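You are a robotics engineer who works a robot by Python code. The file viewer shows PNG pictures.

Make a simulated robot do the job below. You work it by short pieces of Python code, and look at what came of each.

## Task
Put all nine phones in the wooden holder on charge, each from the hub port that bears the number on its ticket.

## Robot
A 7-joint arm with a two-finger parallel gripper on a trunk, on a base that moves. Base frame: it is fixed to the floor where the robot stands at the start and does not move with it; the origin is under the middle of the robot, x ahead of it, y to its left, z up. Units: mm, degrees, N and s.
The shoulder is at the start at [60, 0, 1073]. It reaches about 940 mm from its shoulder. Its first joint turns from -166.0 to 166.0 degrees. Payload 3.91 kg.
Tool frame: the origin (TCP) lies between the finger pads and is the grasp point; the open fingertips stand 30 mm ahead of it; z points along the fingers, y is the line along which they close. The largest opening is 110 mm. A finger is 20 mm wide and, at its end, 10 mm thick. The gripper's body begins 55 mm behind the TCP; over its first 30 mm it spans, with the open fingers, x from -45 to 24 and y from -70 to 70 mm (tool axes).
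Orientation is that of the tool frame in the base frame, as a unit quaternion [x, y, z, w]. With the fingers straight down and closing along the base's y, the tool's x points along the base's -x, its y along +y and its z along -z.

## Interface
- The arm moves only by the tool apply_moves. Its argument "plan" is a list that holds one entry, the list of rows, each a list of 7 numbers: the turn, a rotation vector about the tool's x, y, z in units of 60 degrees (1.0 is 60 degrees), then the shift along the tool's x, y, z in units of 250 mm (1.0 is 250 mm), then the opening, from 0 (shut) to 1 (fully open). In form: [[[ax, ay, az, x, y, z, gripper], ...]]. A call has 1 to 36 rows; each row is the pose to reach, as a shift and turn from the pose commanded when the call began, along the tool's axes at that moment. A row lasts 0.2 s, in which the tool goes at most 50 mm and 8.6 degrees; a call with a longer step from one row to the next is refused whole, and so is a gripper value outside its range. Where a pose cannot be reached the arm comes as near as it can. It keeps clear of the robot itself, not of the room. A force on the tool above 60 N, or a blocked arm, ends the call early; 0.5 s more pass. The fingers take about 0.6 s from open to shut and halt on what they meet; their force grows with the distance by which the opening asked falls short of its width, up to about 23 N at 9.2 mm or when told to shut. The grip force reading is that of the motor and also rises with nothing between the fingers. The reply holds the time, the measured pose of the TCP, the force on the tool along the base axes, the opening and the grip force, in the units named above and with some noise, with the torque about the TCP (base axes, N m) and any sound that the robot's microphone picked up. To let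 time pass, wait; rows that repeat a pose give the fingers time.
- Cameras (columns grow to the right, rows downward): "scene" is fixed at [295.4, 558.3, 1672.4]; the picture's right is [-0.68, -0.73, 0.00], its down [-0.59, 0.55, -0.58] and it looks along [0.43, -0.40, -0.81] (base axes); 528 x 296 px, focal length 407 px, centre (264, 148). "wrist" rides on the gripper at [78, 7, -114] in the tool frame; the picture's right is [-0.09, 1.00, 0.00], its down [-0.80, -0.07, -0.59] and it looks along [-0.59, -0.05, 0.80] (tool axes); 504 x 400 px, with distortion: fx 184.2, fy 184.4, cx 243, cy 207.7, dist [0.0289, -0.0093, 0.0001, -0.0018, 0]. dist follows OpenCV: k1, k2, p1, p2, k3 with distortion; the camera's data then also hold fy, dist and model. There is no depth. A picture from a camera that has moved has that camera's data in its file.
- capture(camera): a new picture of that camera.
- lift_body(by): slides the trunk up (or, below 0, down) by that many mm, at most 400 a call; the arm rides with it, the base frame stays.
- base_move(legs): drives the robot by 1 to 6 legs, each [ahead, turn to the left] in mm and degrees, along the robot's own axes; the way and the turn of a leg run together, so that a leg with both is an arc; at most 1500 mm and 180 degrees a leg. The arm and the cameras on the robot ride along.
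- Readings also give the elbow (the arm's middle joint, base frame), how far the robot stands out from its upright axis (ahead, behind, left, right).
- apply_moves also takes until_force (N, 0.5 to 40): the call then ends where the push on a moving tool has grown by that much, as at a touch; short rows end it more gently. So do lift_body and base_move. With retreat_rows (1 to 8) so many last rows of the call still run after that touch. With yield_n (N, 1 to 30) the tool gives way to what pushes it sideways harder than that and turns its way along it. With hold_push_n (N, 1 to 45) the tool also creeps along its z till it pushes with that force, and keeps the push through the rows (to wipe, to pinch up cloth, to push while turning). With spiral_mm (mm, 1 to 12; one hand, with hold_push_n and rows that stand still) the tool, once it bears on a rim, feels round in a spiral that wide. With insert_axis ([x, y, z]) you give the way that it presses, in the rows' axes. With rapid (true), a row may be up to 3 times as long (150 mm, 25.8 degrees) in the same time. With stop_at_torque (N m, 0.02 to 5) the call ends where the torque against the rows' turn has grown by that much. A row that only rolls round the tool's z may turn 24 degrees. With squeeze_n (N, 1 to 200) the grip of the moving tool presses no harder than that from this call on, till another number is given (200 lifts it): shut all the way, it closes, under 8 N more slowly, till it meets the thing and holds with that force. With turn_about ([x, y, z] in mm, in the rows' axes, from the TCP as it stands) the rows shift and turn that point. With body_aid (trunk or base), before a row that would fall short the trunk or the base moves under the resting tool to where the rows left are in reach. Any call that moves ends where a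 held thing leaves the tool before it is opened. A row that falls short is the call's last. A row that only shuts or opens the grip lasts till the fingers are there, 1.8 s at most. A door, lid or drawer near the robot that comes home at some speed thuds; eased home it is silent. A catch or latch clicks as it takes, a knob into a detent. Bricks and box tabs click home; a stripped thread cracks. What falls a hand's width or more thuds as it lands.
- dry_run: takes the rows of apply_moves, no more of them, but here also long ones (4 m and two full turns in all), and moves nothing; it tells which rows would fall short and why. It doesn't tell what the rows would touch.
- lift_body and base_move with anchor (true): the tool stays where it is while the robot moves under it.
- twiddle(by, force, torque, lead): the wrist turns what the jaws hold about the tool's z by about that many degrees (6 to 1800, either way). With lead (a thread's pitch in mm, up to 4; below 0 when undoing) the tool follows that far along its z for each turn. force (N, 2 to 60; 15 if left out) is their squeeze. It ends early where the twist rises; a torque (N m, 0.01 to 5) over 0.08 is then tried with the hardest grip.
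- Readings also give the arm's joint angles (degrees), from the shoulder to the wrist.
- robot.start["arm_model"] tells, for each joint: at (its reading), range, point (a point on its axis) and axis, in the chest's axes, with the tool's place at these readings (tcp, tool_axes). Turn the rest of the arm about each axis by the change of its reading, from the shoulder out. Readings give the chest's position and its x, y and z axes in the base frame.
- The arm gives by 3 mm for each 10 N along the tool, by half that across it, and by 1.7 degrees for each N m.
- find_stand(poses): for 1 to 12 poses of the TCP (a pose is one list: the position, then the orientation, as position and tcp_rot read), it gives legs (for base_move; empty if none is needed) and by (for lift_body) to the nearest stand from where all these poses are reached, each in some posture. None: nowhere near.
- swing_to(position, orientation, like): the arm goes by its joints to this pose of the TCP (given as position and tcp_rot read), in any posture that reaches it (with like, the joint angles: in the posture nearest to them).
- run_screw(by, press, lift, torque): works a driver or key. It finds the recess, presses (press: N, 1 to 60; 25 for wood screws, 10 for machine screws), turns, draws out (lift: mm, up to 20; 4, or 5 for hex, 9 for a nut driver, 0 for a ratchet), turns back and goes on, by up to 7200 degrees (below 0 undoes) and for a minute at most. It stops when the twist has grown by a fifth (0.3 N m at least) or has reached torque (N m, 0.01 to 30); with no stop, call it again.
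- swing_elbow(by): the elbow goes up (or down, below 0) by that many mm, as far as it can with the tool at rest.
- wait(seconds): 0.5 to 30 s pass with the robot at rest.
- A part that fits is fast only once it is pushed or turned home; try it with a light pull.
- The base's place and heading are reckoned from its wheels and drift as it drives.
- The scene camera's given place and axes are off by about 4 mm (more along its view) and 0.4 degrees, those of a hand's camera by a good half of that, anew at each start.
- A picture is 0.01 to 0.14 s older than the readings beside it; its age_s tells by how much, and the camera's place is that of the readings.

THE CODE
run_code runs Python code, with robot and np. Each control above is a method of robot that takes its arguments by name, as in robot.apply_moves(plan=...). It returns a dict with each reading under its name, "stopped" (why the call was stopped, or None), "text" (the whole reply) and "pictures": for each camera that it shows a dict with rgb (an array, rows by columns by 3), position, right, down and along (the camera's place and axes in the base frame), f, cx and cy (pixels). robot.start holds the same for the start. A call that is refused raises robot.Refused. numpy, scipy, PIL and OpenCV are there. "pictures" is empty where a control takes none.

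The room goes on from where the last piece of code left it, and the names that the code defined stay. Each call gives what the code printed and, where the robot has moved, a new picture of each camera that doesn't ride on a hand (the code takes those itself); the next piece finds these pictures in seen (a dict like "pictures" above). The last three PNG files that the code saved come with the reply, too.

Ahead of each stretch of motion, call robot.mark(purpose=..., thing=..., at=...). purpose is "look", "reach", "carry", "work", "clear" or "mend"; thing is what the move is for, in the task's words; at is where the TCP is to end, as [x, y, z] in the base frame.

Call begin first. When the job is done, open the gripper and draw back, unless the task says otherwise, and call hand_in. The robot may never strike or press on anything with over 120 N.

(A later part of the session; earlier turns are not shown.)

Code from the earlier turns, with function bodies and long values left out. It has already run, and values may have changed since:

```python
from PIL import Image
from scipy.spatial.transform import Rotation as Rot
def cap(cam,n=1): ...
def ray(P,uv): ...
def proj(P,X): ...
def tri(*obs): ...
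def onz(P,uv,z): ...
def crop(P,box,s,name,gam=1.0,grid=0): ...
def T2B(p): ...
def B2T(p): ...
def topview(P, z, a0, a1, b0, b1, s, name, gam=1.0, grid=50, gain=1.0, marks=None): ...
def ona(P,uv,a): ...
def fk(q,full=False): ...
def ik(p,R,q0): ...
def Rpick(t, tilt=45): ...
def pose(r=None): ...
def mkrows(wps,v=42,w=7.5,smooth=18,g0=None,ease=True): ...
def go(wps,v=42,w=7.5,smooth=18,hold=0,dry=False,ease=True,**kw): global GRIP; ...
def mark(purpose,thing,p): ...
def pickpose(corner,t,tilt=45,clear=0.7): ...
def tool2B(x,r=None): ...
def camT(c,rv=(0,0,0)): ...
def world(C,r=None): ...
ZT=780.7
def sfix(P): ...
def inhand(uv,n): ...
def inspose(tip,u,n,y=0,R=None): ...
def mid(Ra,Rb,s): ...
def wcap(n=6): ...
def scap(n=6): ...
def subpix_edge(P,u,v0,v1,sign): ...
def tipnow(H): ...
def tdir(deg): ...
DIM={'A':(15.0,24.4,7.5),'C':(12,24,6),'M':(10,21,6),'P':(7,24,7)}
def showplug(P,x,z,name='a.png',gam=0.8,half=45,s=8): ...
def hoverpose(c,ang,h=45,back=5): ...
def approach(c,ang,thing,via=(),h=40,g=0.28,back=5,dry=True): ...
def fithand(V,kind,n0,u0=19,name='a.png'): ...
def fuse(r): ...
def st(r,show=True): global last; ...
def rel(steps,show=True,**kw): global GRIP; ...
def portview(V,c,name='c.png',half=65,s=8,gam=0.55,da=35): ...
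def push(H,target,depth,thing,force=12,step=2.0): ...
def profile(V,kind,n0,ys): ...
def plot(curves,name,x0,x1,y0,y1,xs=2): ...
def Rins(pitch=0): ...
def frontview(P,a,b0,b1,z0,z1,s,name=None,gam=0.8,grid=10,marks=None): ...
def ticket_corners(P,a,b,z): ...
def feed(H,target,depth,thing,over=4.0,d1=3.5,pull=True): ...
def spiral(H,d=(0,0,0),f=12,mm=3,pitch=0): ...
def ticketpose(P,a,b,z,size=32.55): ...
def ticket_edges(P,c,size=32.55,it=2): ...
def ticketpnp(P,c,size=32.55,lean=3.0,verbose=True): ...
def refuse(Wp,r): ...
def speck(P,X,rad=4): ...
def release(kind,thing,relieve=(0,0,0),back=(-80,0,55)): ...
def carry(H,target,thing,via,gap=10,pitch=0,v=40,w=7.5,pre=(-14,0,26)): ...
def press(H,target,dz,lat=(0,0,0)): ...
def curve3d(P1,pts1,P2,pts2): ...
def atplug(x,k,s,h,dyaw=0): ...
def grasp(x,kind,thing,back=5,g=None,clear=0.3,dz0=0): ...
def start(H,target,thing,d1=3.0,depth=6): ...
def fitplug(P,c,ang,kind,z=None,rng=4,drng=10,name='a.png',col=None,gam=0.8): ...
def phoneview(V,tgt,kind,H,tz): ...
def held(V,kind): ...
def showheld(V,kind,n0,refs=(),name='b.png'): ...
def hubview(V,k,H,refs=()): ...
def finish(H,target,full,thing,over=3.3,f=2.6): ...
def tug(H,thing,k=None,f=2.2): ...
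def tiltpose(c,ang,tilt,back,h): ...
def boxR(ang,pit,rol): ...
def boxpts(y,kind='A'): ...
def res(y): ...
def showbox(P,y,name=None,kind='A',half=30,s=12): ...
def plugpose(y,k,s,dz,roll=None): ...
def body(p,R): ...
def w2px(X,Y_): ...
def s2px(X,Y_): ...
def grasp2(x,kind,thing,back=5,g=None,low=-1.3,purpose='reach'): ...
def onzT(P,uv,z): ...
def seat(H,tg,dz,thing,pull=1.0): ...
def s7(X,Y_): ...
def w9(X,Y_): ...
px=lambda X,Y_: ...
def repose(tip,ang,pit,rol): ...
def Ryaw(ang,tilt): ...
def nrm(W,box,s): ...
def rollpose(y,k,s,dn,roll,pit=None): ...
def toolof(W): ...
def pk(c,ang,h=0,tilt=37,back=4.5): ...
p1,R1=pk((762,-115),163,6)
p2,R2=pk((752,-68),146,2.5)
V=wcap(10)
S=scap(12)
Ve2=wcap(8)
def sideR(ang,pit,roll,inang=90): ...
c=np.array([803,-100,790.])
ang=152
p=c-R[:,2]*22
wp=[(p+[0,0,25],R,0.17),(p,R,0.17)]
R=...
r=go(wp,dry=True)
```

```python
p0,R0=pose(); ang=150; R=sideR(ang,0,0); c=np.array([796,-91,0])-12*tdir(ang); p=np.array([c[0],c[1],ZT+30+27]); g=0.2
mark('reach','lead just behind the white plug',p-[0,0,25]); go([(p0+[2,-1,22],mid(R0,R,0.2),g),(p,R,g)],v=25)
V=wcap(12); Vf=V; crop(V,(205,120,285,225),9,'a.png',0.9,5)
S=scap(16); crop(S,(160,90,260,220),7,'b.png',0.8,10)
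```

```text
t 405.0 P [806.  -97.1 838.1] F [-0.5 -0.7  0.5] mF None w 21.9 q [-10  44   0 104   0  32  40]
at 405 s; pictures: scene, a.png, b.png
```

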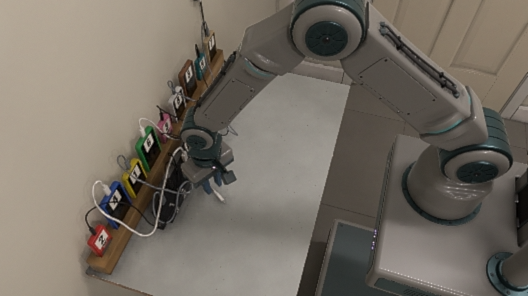

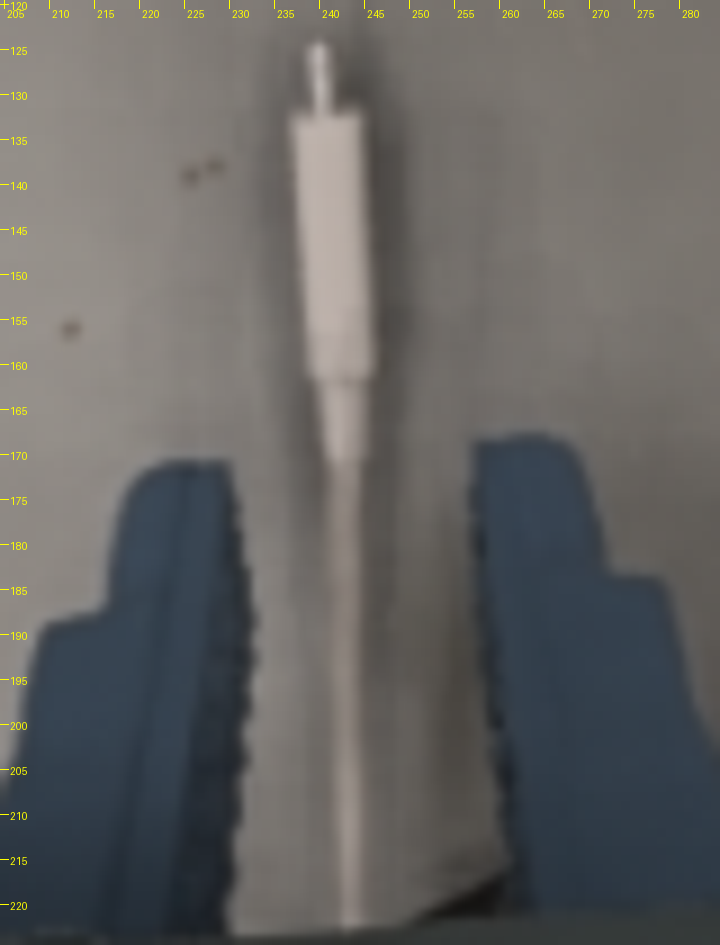

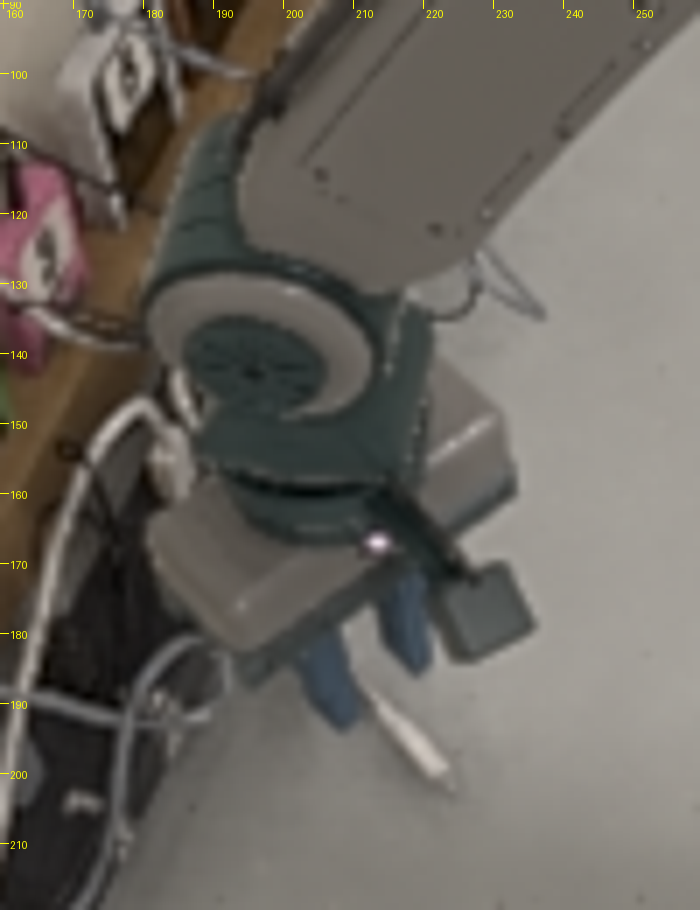

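```python
X,e=tri((Ve2,(250.5,203.3)),(Vf,(239.9,124.3))); print('tip',B2T(X),e)
DIM['C2']=(11,24.6,6.2)
I=Image.new('RGB',(1500,1000))
for j,pit in enumerate([5,10,15]):
    f=np.array([774.9,-78.2,ZT+5.5*np.cos(np.radians(pit))]); Rb=boxR(149,pit,-90); c=f-Rb[:,0]*12.3; y=[*c,149,pit,-90]
    I.paste(showbox(Vf,y,None,'C2',half=25,s=10),(j*500,0)); I.paste(showbox(Ve2,y,None,'C2',half=25,s=10),(j*500,500)); print(pit,c,f-Rb[:,0]*24.6)
I.save('a.png')
curve3d(S,[(213.5,191),(211.5,188.5),(210,186.5)],Vf,[(241.5,150),(242.5,162),(242.9,170),(243,185),(243.3,220)])
```

```text
tip [769.8 -75.3 794.6] [array([-0.5,  0. ]), array([ 0.6, -0. ])]
5 [785.4 -84.5 787.3] [795.9 -90.8 788.3]
10 [785.3 -84.4 788.3] [795.7 -90.7 790.4]
15 [785.1 -84.3 789.2] [795.3 -90.4 792.4]
(213.5, 191) [806.6 -98.9 791.3] 0.0
(211.5, 188.5) [ 813.8 -103.9  791.7] 0.0
(210, 186.5) [ 819.2 -107.6  793. ] 0.2
at 405 s; pictures: a.png
```

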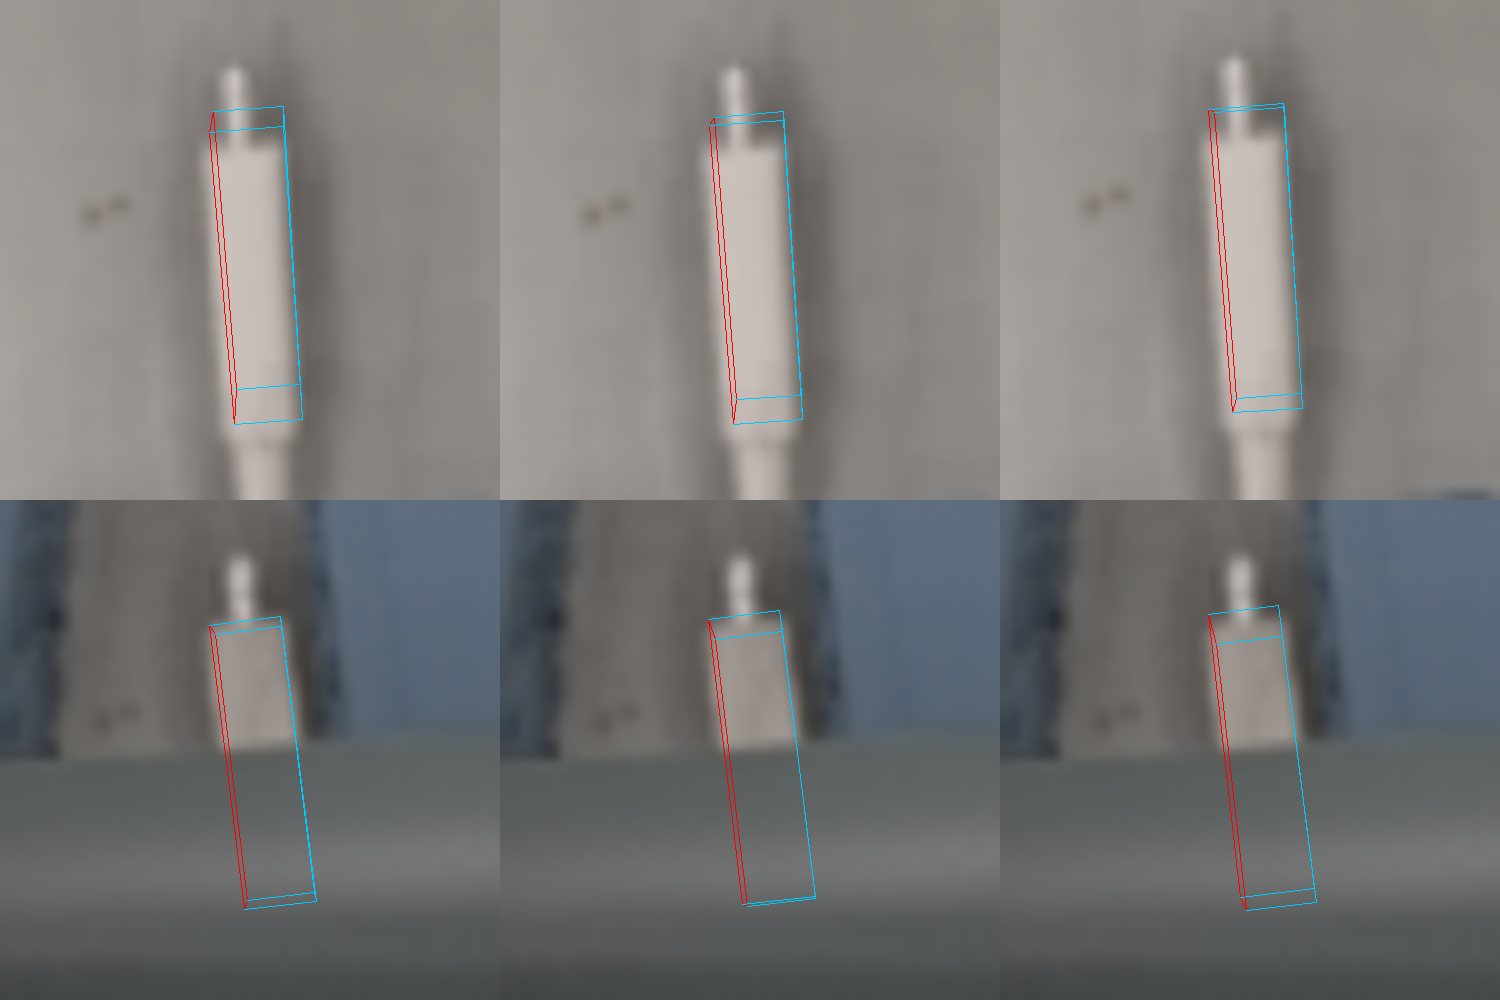

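```python
L=np.array([797.5,-92.3,0])-42*tdir(148.5); print(L, onzT(Vf,(243.3,220),797),onzT(Vf,(243.1,200),793))
R=sideR(149,0,0); p=np.array([L[0],L[1],ZT+30+1.0]); g=16/110
mark('reach','lead just behind the white plug',p)
go([(p+[-4,2.4,16],R,g),(p,R,g)],v=16,smooth=8,hold=1)
V=wcap(8); Vg=V
Image.fromarray(np.clip(V['rgb'],0,255).astype('uint8')).crop((140,30,350,240)).resize((1050,1050),Image.LANCZOS).save('a.png')
S=scap(12); crop(S,(160,130,240,215),10,'b.png',0.8,5)
```

```text
[ 833.3 -114.2    0. ] [ 851.7 -130.1  797. ] [ 831.8 -116.4  793. ]
t 406.5 P [ 834.4 -114.4  811.3] F [-0.8 -1.   0.6] mF None w 16.0 q [-8 49  0 98  0 32 38]
at 407 s; pictures: scene, a.png, b.png
```

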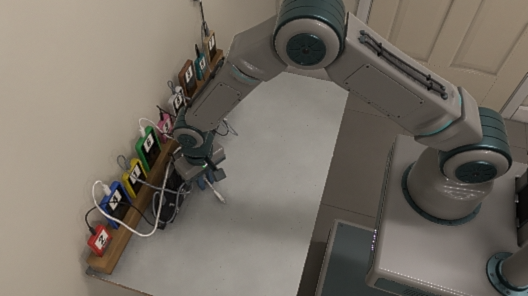

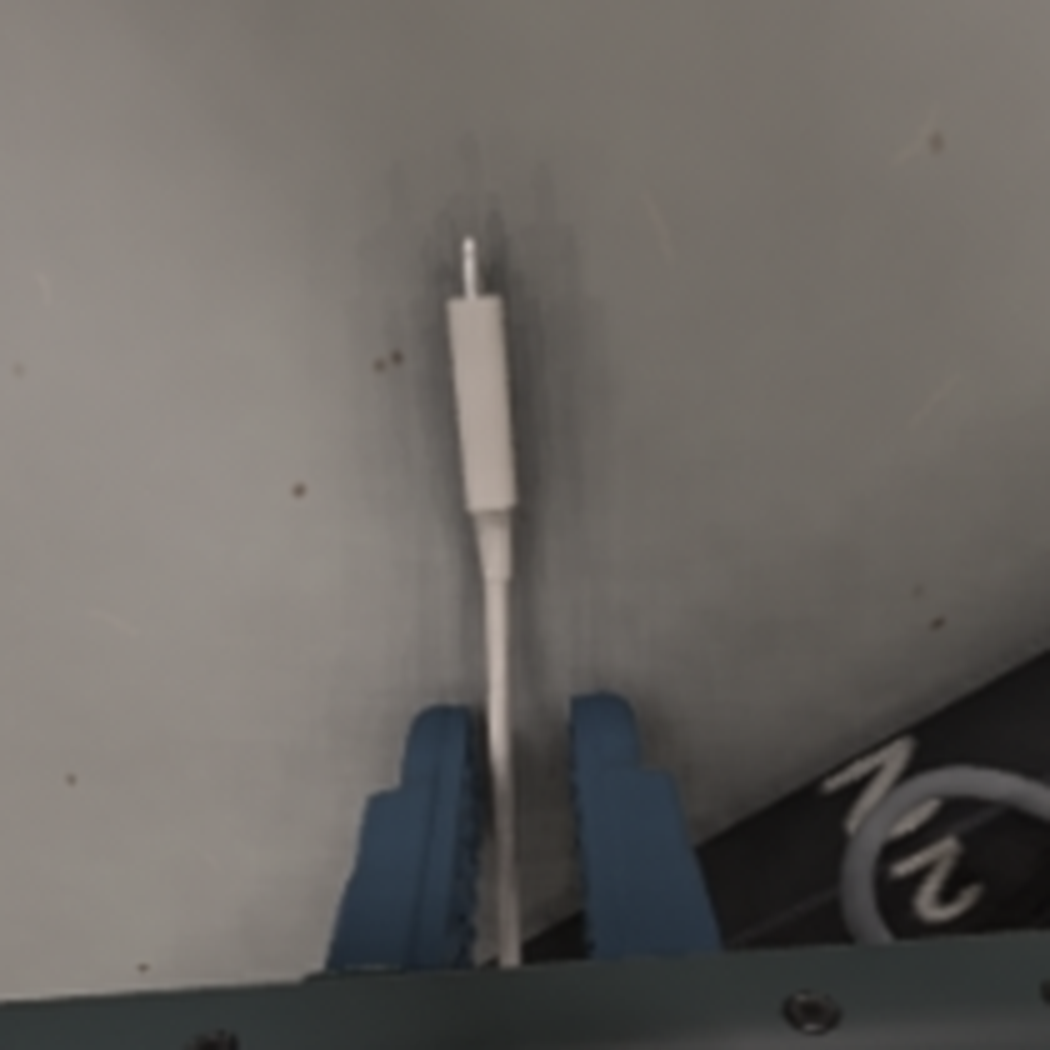

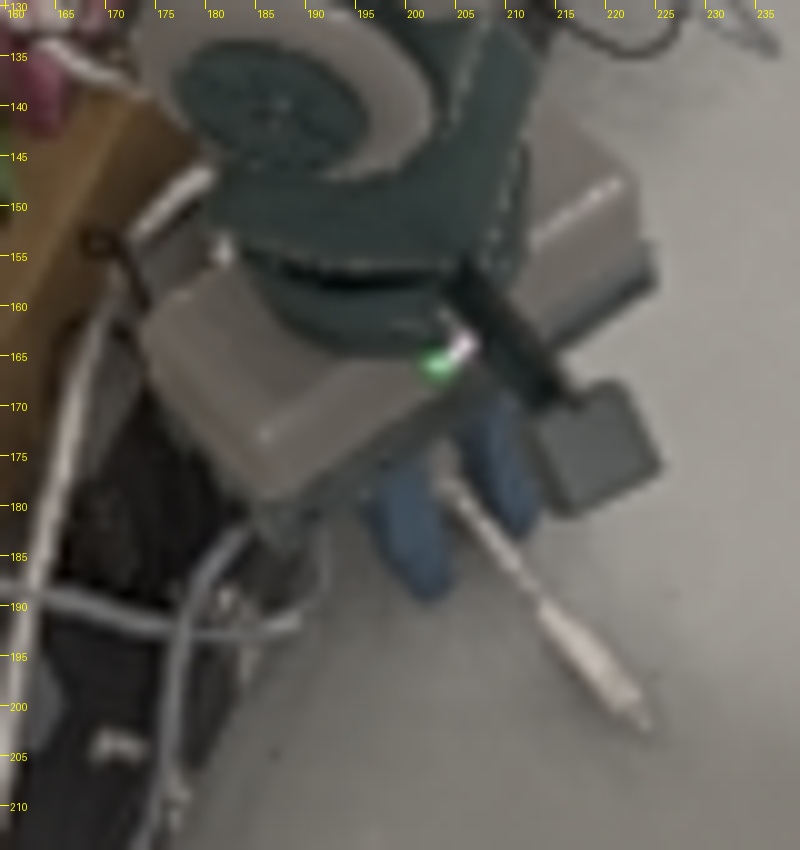

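```python
curve3d(S,[(213.5,190.5),(210.5,185.5),(207,180.7),(204.5,177.7),(203,174.5)],Vg,[(237.8,131),(238.8,146),(239.2,170),(240,190),(241,205),(241.6,222)])
p0,R0=pose(); dep=14.0; L0=p0+R0[:,2]*(30-dep); print('lead point',L0)
def lp(L,ang,pit,roll,dep=dep):
    R=sideR(ang,pit,roll); return np.array(L,float)-R[:,2]*(30-dep),R
way=[((832,-111,822),149,-2,-12),((830,-103,846),147,-6,-45),((830,-96,859),146,-9,-72),((830,-92,864),145,-10,-90)]
wp=[(*lp(*w),0) for w in way]
for p,R,_ in wp:
    B=np.array([p+R@[x_,y_,z_] for z_ in(-55,-100) for x_,y_ in[(-25,-58),(-25,58),(24,58),(24,-58),(-45,25),(-45,-25)]]); print(p.round(),'low body %.0f'%B[:,2].min(),'flange',(p-115*R[:,2]).round(),'wrist',(p-205*R[:,2]).round(),'cam',(p+R@[78,7,-114]).round())
r=go(wp,dry=True,v=25,w=6)
```

```text
(213.5, 190.5) [806.7 -99.4 792.8] 0.2
(210.5, 185.5) [ 816.1 -105.9  802. ] 0.0
(207, 180.7) [ 828.  -114.   806.4] 0.1
(204.5, 177.7) [ 837.  -119.9  806.7] 0.1
(203, 174.5) [ 840.2 -121.6  817.8] 0.1
lead point [ 834.4 -114.4  795.3]
[ 831. -114.  838.] low body 878 flange [ 822. -137.  950.] wrist [ 815. -154. 1038.] cam [759. -90. 953.]
[ 825. -113.  857.] low body 853 flange [ 788. -186.  938.] wrist [ 759. -243. 1001.] cam [ 726. -139.  950.]
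[ 822. -109.  864.] low body 822 flange [ 766. -203.  899.] wrist [ 721. -276.  926.] cam [ 704. -158.  917.]
[ 821. -105.  864.] low body 803 flange [ 755. -199.  864.] wrist [ 703. -273.  864.] cam [ 694. -155.  884.]
17 every row is in reach
at 407 s; pictures: scene
```

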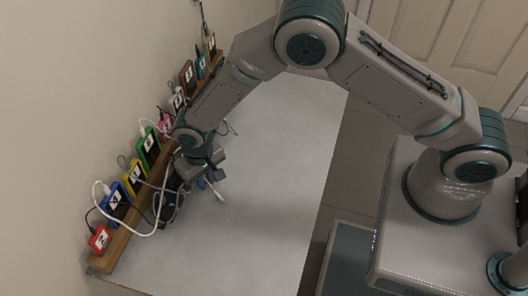

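```python
dep=19.0
r=rel([((0,0,0),0),((0,0,0),0)]); print(r['gripper_force'])
wp=[(*lp(*w,dep=dep),0) for w in way]
mark('carry','lift the white lead to take its plug by the edges',wp[-1][0]); r=go(wp,v=25,w=6,hold=1)
V=wcap(8); Vh1=V
Image.fromarray(np.clip(V['rgb'],0,255).astype('uint8')).resize((1260,1000),Image.LANCZOS).save('a.png')
S=scap(12); crop(S,(140,100,290,240),7,'b.png',0.8,10)
```

```text
t 407.3 P [ 833.6 -114.1  810.9] F [ 0.4 -0.5 -0.2] mF [ 0.1 -0.4 -0.1] w 2.7 q [-8 49  0 98  0 32 38]
23.2
t 411.1 P [ 823.3 -100.3  865. ] F [ 0.3  0.2 -0.2] mF None w 2.7 q [ 72 113  73 114   2  10 -21]
at 411 s; pictures: scene, a.png, b.png
```

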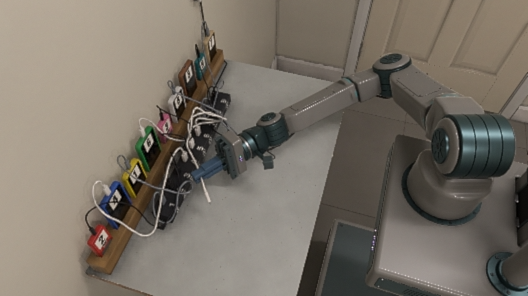

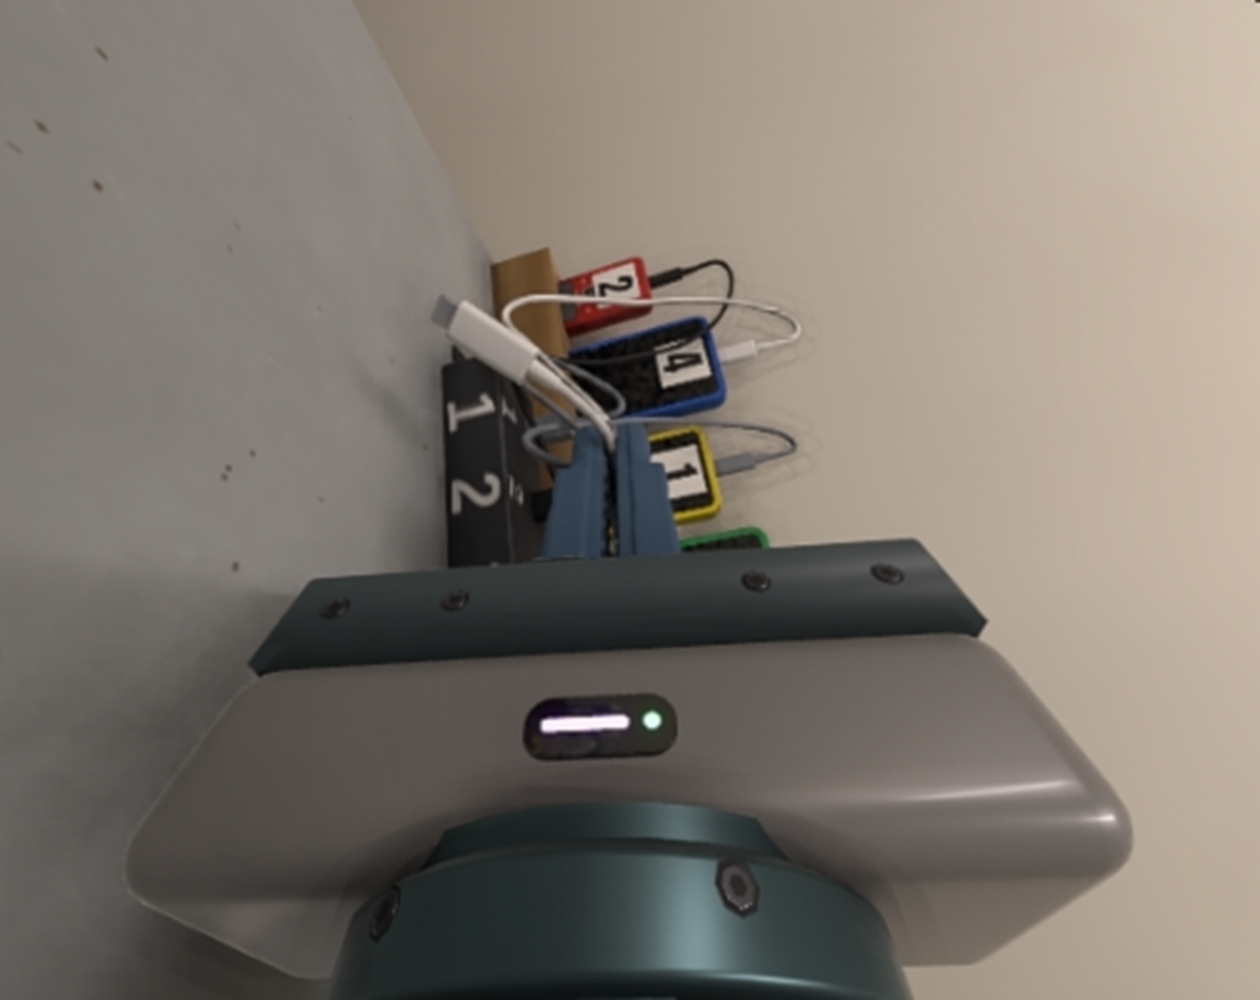

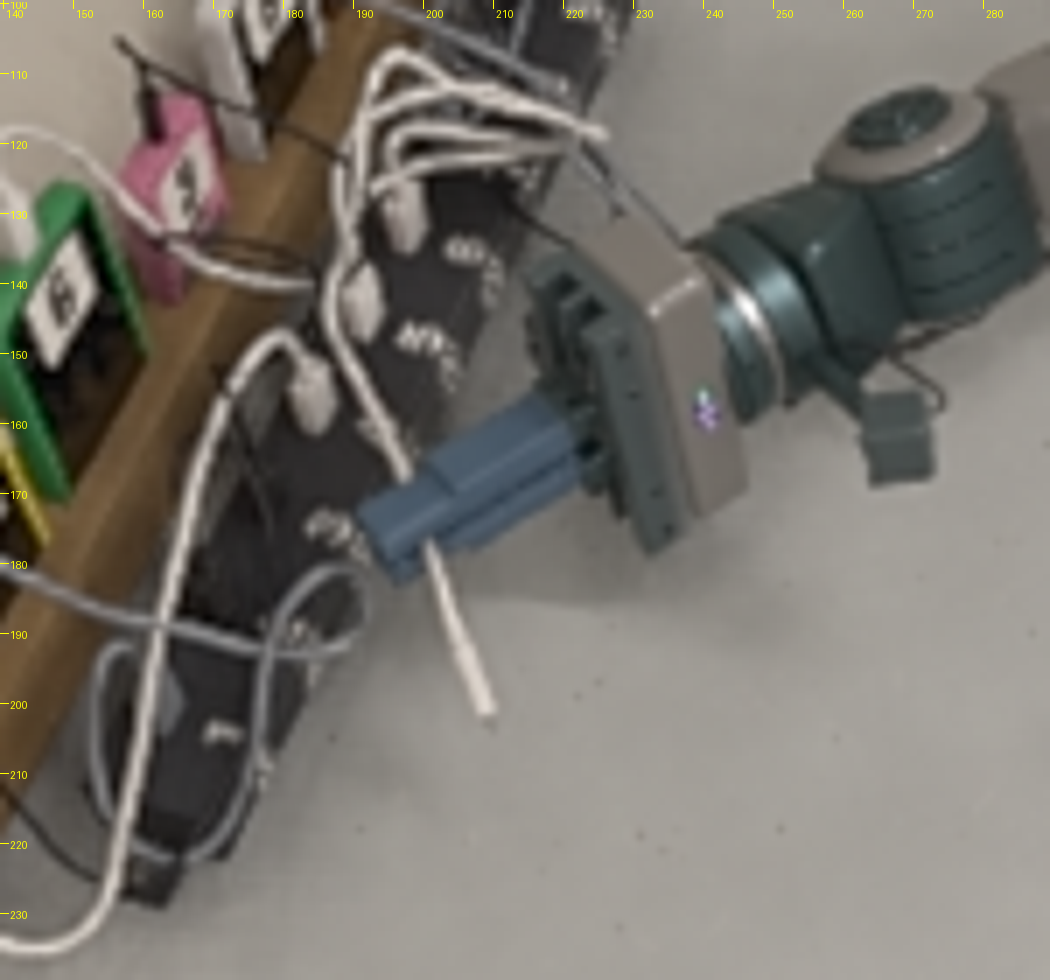

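```python
def shelf(C,ang,pit,roll,gap,dep):
    R=sideR(ang,pit,roll); return np.array(C,float)-R[:,2]*(30-dep)+R[:,1]*gap/2,R,gap/110
p0,R0=pose(); C0=p0+R0[:,2]*(30-18)-R0[:,1]*1.4; print(C0)
hd=tdir(131)
wp=[shelf(C0,145,-4,-91,9,18),shelf(C0+hd*8,145,12,-92,18,18),shelf(C0+hd*24,145,25,-93,22,18)]
for p,R,_ in wp:
    B=np.array([p+R@[x_,y_,z_] for z_ in(-55,-100) for x_,y_ in[(-25,-58),(-25,58),(24,58),(24,-58),(-45,25),(-45,-25)]]); print(p.round(),'low body %.0f'%B[:,2].min(),'flange',(p-115*R[:,2]).round(),'wrist',(p-205*R[:,2]).round(),'cam',(p+R@[78,7,-114]).round())
r=go(wp,dry=True,v=5,w=4,smooth=10)
if 'every row' in r['text']:
    mark('reach','slide along the lead to the white plug',wp[-1][0]); r=go(wp,v=5,w=4,smooth=10)
V=wcap(8); Vh2=V
crop(V,(150,90,330,240),6,'a.png',0.9,10)
S=scap(12); crop(S,(160,120,260,230),9,'b.png',0.8,10)
```

```text
[830.  -90.3 863.7]
[ 823. -100.  868.] low body 807 flange [ 757. -195.  866.] wrist [ 706. -268.  864.] cam [ 694. -149.  878.]
[816. -93. 872.] low body 807 flange [ 751. -188.  868.] wrist [ 700. -262.  865.] cam [ 688. -143.  859.]
[803. -80. 873.] low body 806 flange [ 740. -176.  868.] wrist [ 690. -250.  863.] cam [ 680. -133.  841.]
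11 every row is in reach
t 413.6 P [803.8 -80.4 872.5] F [ 0.1 -0.6  0.1] mF None w 21.5 q [ 74 118  74 118 -16   9 -41]
at 414 s; pictures: scene, a.png, b.png
```

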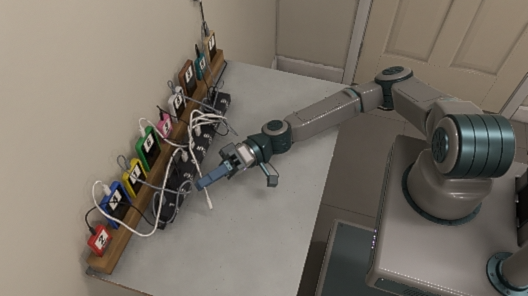

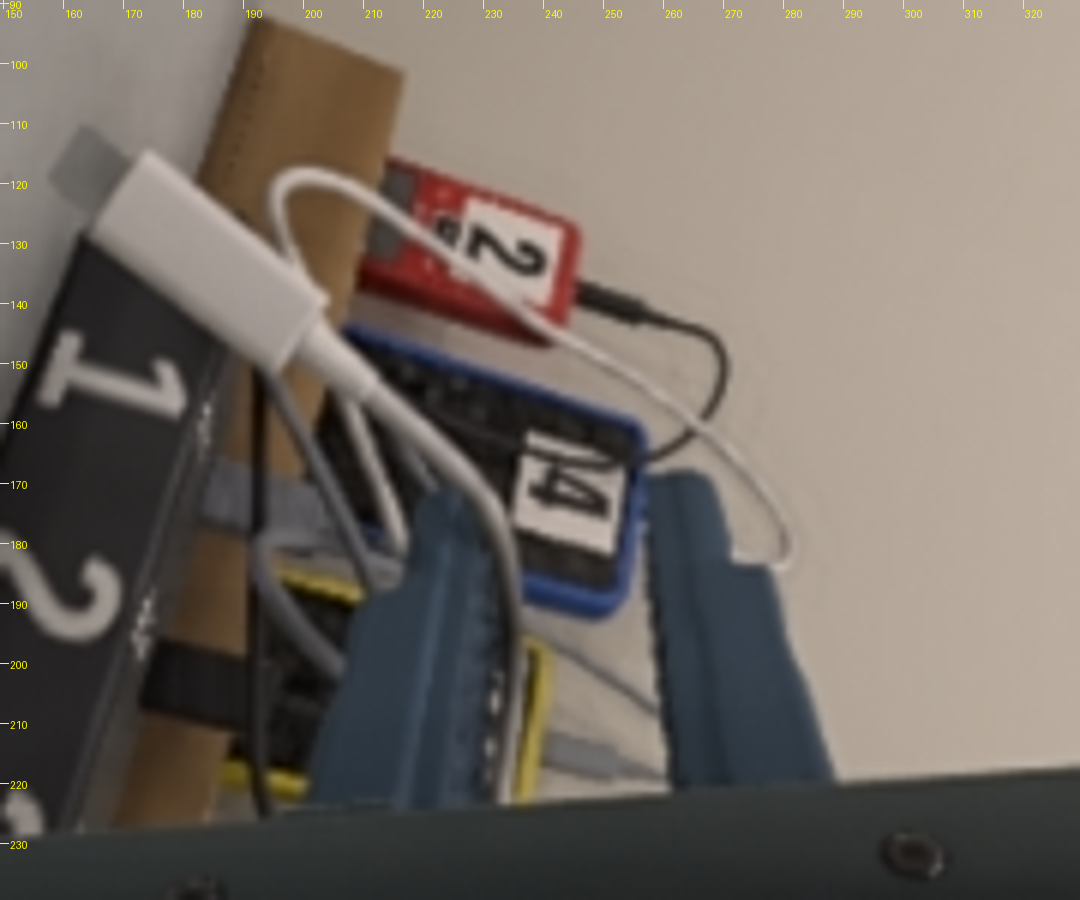

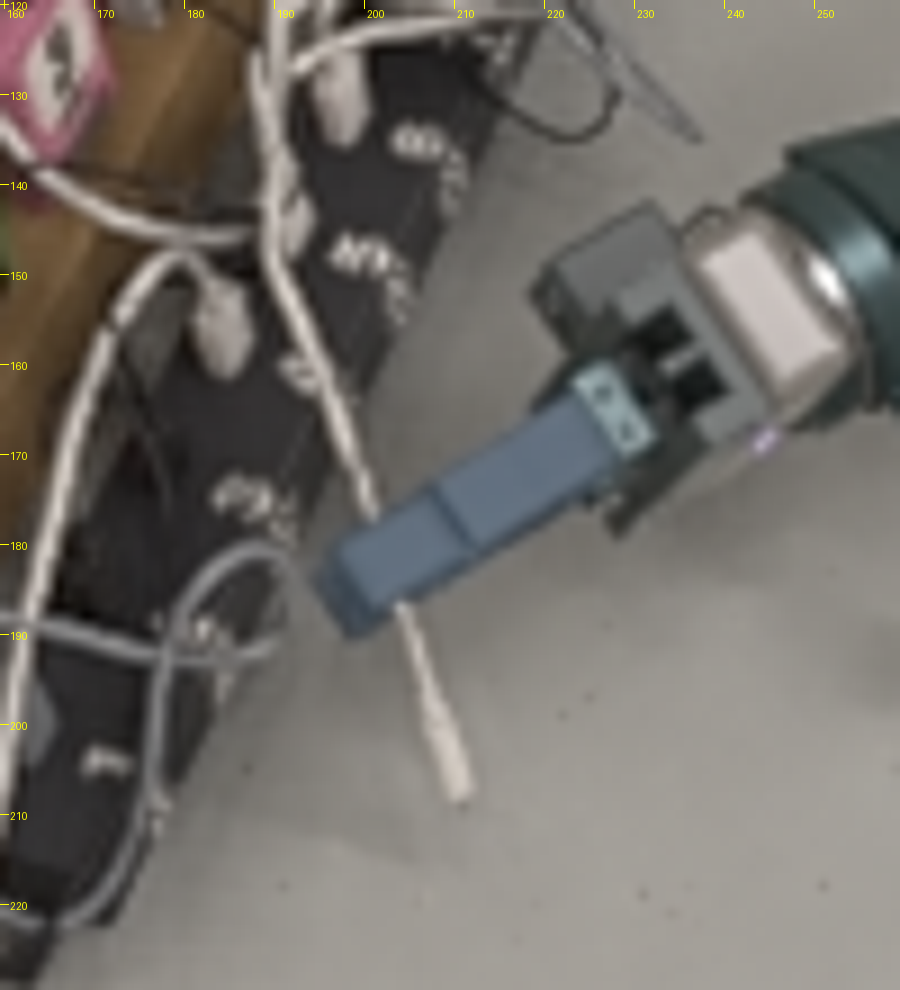

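```python
p,R=pose()
def intool(X): return R.T@(X-p)
for k,(a,b) in {'tip':((210.8,209),(160.5,114.3)),'front':((210.3,207.5),(169.5,121.3)),'rear':((207.3,197.5),(200,144))}.items():
    X,e=tri((S,a),(Vh2,b)); X=B2T(X); print(k,X,e,intool(X))
curve3d(Vh2,[(211,155),(222,164),(230,172),(234,185),(235.3,200),(235,220)],S,[(207.3,197.5),(205.5,191),(204,186),(201,177),(197,167),(193,157),(190,148),(189.5,140)])
print(R)
print(onzT(S,(210.3,207.5),800),onzT(S,(210.3,207.5),820))
```

```text
tip [790.8 -44.5 803.6] [array([0.1, 0.3]), array([0.4, 1.1])] [ 57.2 -50.5  19.3]
front [792.2 -45.7 809.4] [array([0., 0.]), array([0.1, 0.2])] [ 53.2 -46.1  19.3]
rear [799.1 -54.  833.4] [array([0.5, 1.5]), array([1.4, 5.1])] [ 33.7 -28.5  17.4]
(211, 155) [800.3 -55.3 840.9] 0.3
(222, 164) [802.8 -58.5 850.6] 0.1
(230, 172) [805.2 -61.6 858. ] 0.0
(234, 185) [810.7 -68.8 864.1] 0.1
(235.3, 200) [817.8 -77.8 868.7] 0.2
(235, 220) [829.  -91.2 874. ] 0.1
[[-0.7 -0.4  0.6]
 [ 0.5  0.2  0.8]
 [-0.4  0.9  0. ]]
[795.  -50.1 800. ] [789.2 -41.  820. ]
at 414 s; pictures: none, as the robot has not moved
```

```python
def shelfE(E,ang,pit,roll,gap,dep):
    R=sideR(ang,pit,roll); return np.array(E,float)+10*R[:,0]-R[:,2]*(30-dep)+R[:,1]*gap/2,R,gap/110
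p0,R0=pose(); dep=12; E0=p0+R0[:,2]*(30-dep)-R0[:,1]*10.75-10*R0[:,0]; print(E0, E0-shelfE(E0,145,25,-93,21.5,dep)[0]-(E0-p0))
hd=tdir(136)
def sideR(ang,pit,roll,inang=90):
    # level hand: fingers raised by (-90-roll) degrees, then turned about their own axis by pit
    return boxR(ang,0,roll)@Rpick([1,0,0],90-inang)@Rot.from_euler('z',-pit,degrees=True).as_matrix()
print(sideR(145,25,-93).round(2),R0.round(2))
wp=[shelfE(E0+hd*8+[0,0,13],144,42,-93,22,dep),shelfE(E0+hd*26+[0,0,23],143,60,-93,22,dep)]
for p,R,_ in wp:
    B=np.array([p+R@[x_,y_,z_] for z_ in(-55,-100) for x_,y_ in[(-25,-58),(-25,58),(24,58),(24,-58),(-45,25),(-45,-25)]]); print(p.round(),'low body %.0f'%B[:,2].min(),'flange',(p-115*R[:,2]).round(),'wrist',(p-205*R[:,2]).round(),'cam',(p+R@[78,7,-114]).round())
r=go(wp,dry=True,v=5,w=4,smooth=10)
```

```text
[825.2 -72.7 867.9] [ 0. -0.  0.]
[[-0.7 -0.4  0.6]
 [ 0.5  0.2  0.8]
 [-0.4  0.9  0.1]] [[-0.7 -0.4  0.6]
 [ 0.5  0.2  0.8]
 [-0.4  0.9  0.1]]
[797. -73. 881.] low body 817 flange [ 729. -166.  875.] wrist [ 677. -239.  871.] cam [ 681. -126.  829.]
[784. -60. 887.] low body 832 flange [ 715. -152.  881.] wrist [ 661. -224.  876.] cam [ 682. -121.  817.]
11 every row is in reach
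at 414 s; pictures: scene
```

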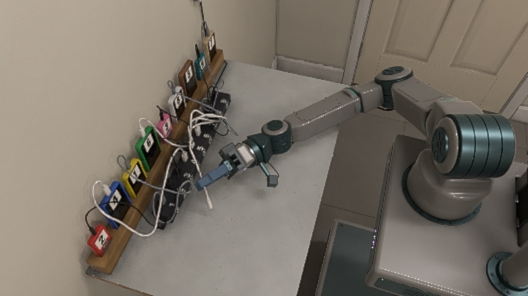

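```python
mark('reach','slide along the lead to the white plug',wp[-1][0]); r=go(wp,v=5,w=4,smooth=10,hold=2)
V=wcap(8); Vh3=V
crop(V,(150,90,330,240),6,'a.png',0.9,10)
S=scap(12); crop(S,(160,120,260,230),9,'b.png',0.8,10)
```

```text
t 419.1 P [784.  -60.5 886.7] F [ 0.2 -0.1  0. ] mF [ 0.  -1.2 -0.1] w 21.7 q [  44   73   39  124  105   59 -169]
at 419 s; pictures: scene, a.png, b.png
```

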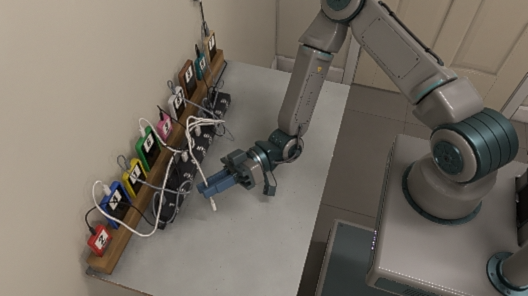

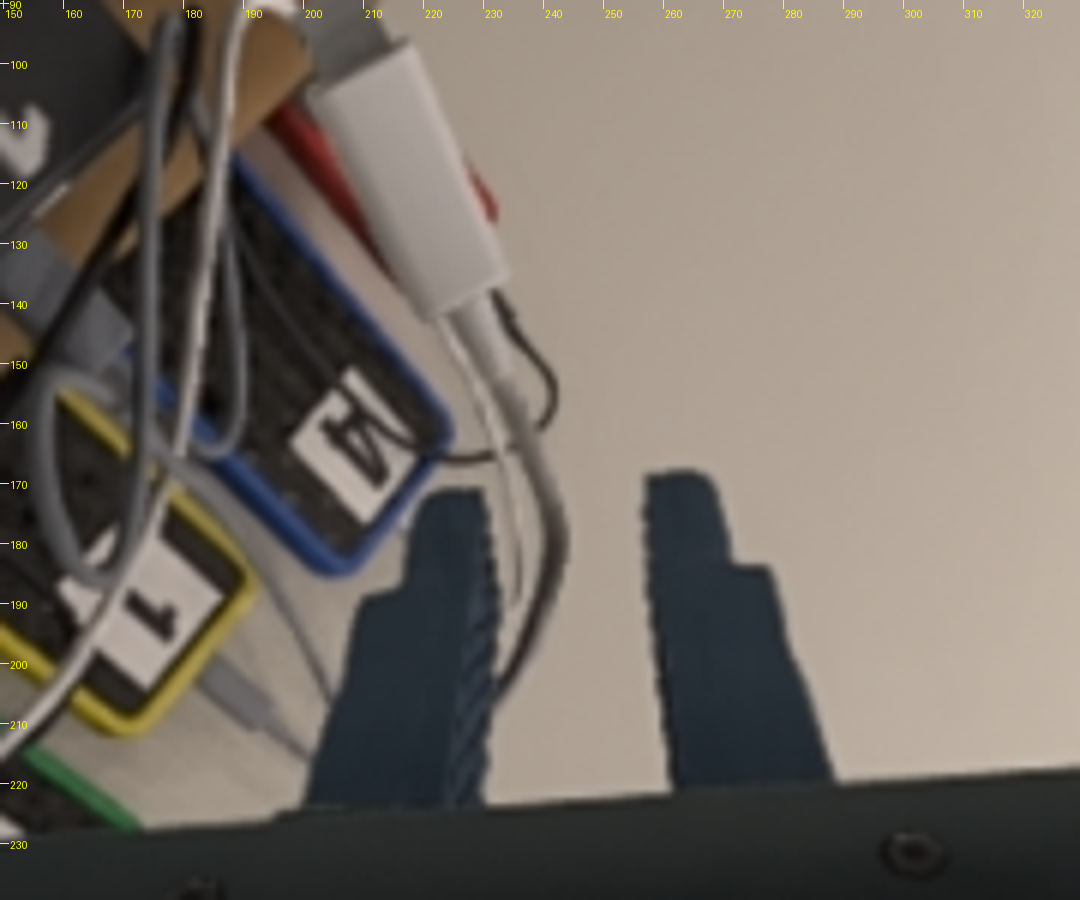

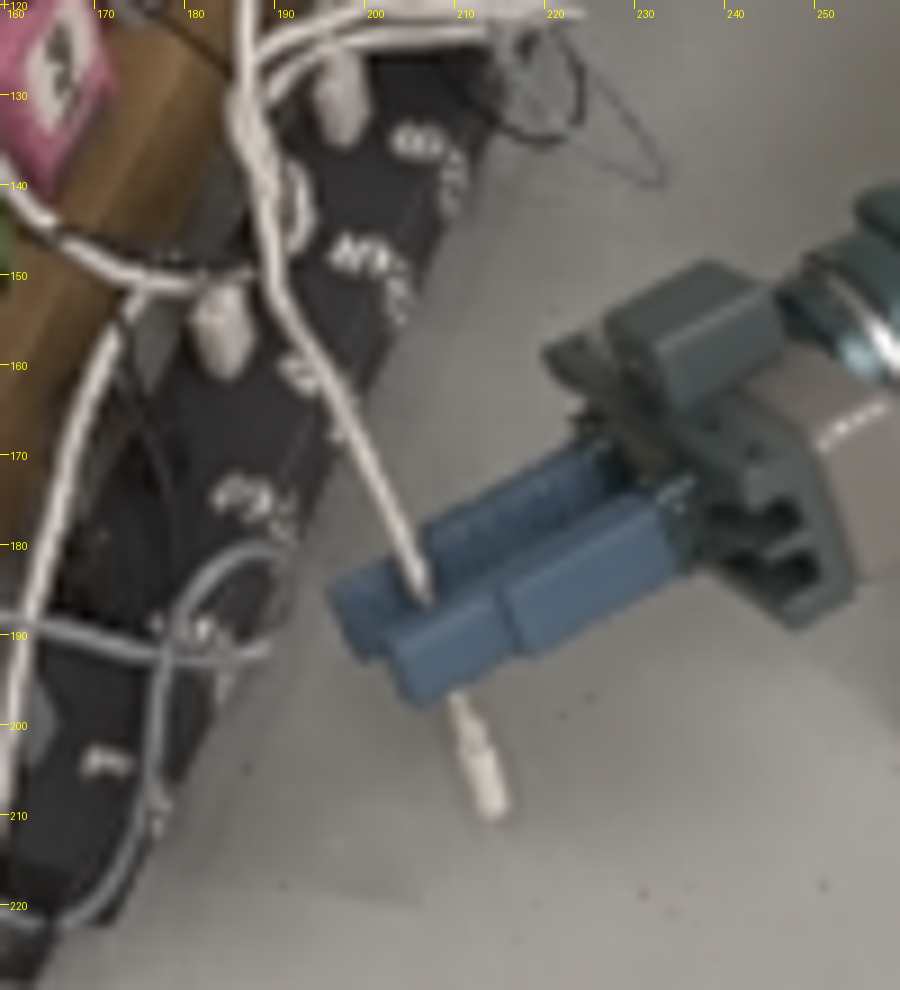

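```python
r=robot.wait(seconds=0.8); print(B2T(r.get('mean force',r['contact_force'])))
p,R=pose()
def ray_tool(V,uv,zt):
    # point on the tool plane z=zt
    a=onzT(V,uv,700); b=onzT(V,uv,600); a=R.T@(a-p); b=R.T@(b-p); return a+(b-a)*(zt-a[2])/(b[2]-a[2])
for k,(a,b) in {'front':((214.5,210.2),(209.5,100.5)),'rear':((211.8,200),(227.5,139))}.items():
    X,e=tri((S,a),(Vh3,b)); X=B2T(X); print(k,X,e,intool(X))
for zt in (10,14,18,22):
    f=ray_tool(Vh3,(209.5,100.5),zt); q=ray_tool(Vh3,(227.5,139),zt); w=np.linalg.norm(ray_tool(Vh3,(221,142.5),zt)-ray_tool(Vh3,(234.3,135.3),zt)); w2=np.linalg.norm(ray_tool(Vh3,(202,104.5),zt)-ray_tool(Vh3,(217.5,96.5),zt))
    print(zt,f,q,'len %.1f w %.1f %.1f'%(np.linalg.norm(f-q),w,w2))
crop(S,(130,90,250,215),8,'b.png',0.8,10)
```

```text
[ 0.2 -0.4 -0.5]
front [777.1 -36.7 823.9] [array([-0.2, -0.5]), array([ 0.8, -2.2])] [ 64.9 -14.8  11.3]
rear [782.5 -43.7 849.5] [array([0.3, 1.3]), array([-1.5,  4.3])] [38.4 -9.2 10.4]
10 [ 63.9 -15.2  10. ] [41.2 -7.8 10. ] len 23.9 w 10.2 10.5
14 [ 63.5 -15.9  14. ] [40.1 -8.2 14. ] len 24.7 w 10.5 10.8
18 [ 63.1 -16.6  18. ] [39.  -8.6 18. ] len 25.4 w 10.9 11.1
22 [ 62.7 -17.3  22. ] [37.8 -9.1 22. ] len 26.2 w 11.2 11.5
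at 420 s; pictures: scene, b.png
```

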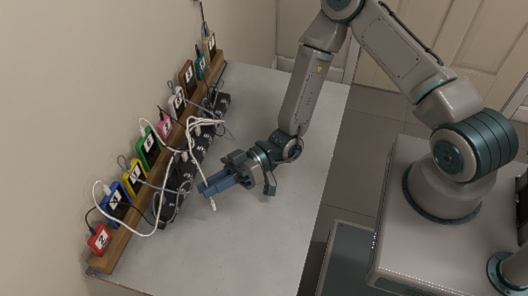

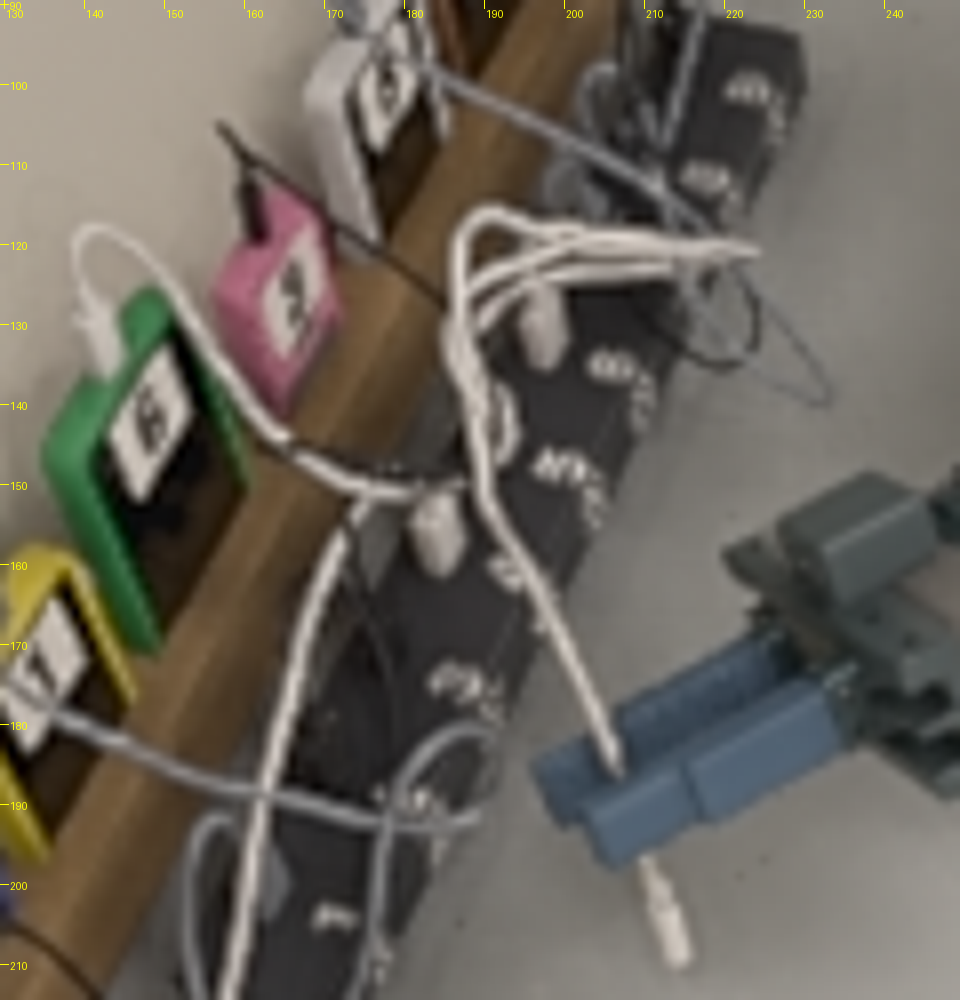

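```python
p0,R0=pose(); hd=tdir(140); p=p0+hd*28+[0,0,-2]
mark('reach','slide along the lead to the white plug',p); r=go([(p,R0,22/110)],v=5,hold=2,until_force=2.0); print(r['stopped'])
V=wcap(8); Vh4=V
crop(V,(150,90,330,240),6,'a.png',0.9,10)
S=scap(12); crop(S,(130,90,260,230),7,'b.png',0.8,10)
```

```text
t 422.0 P [762.3 -42.1 884.6] F [ 1.4 -0.2 -0.1] mF [-0.  -0.3 -0.4] w 21.7 q [  38   70   34  128  110   66 -172]
None
at 422 s; pictures: scene, a.png, b.png
```

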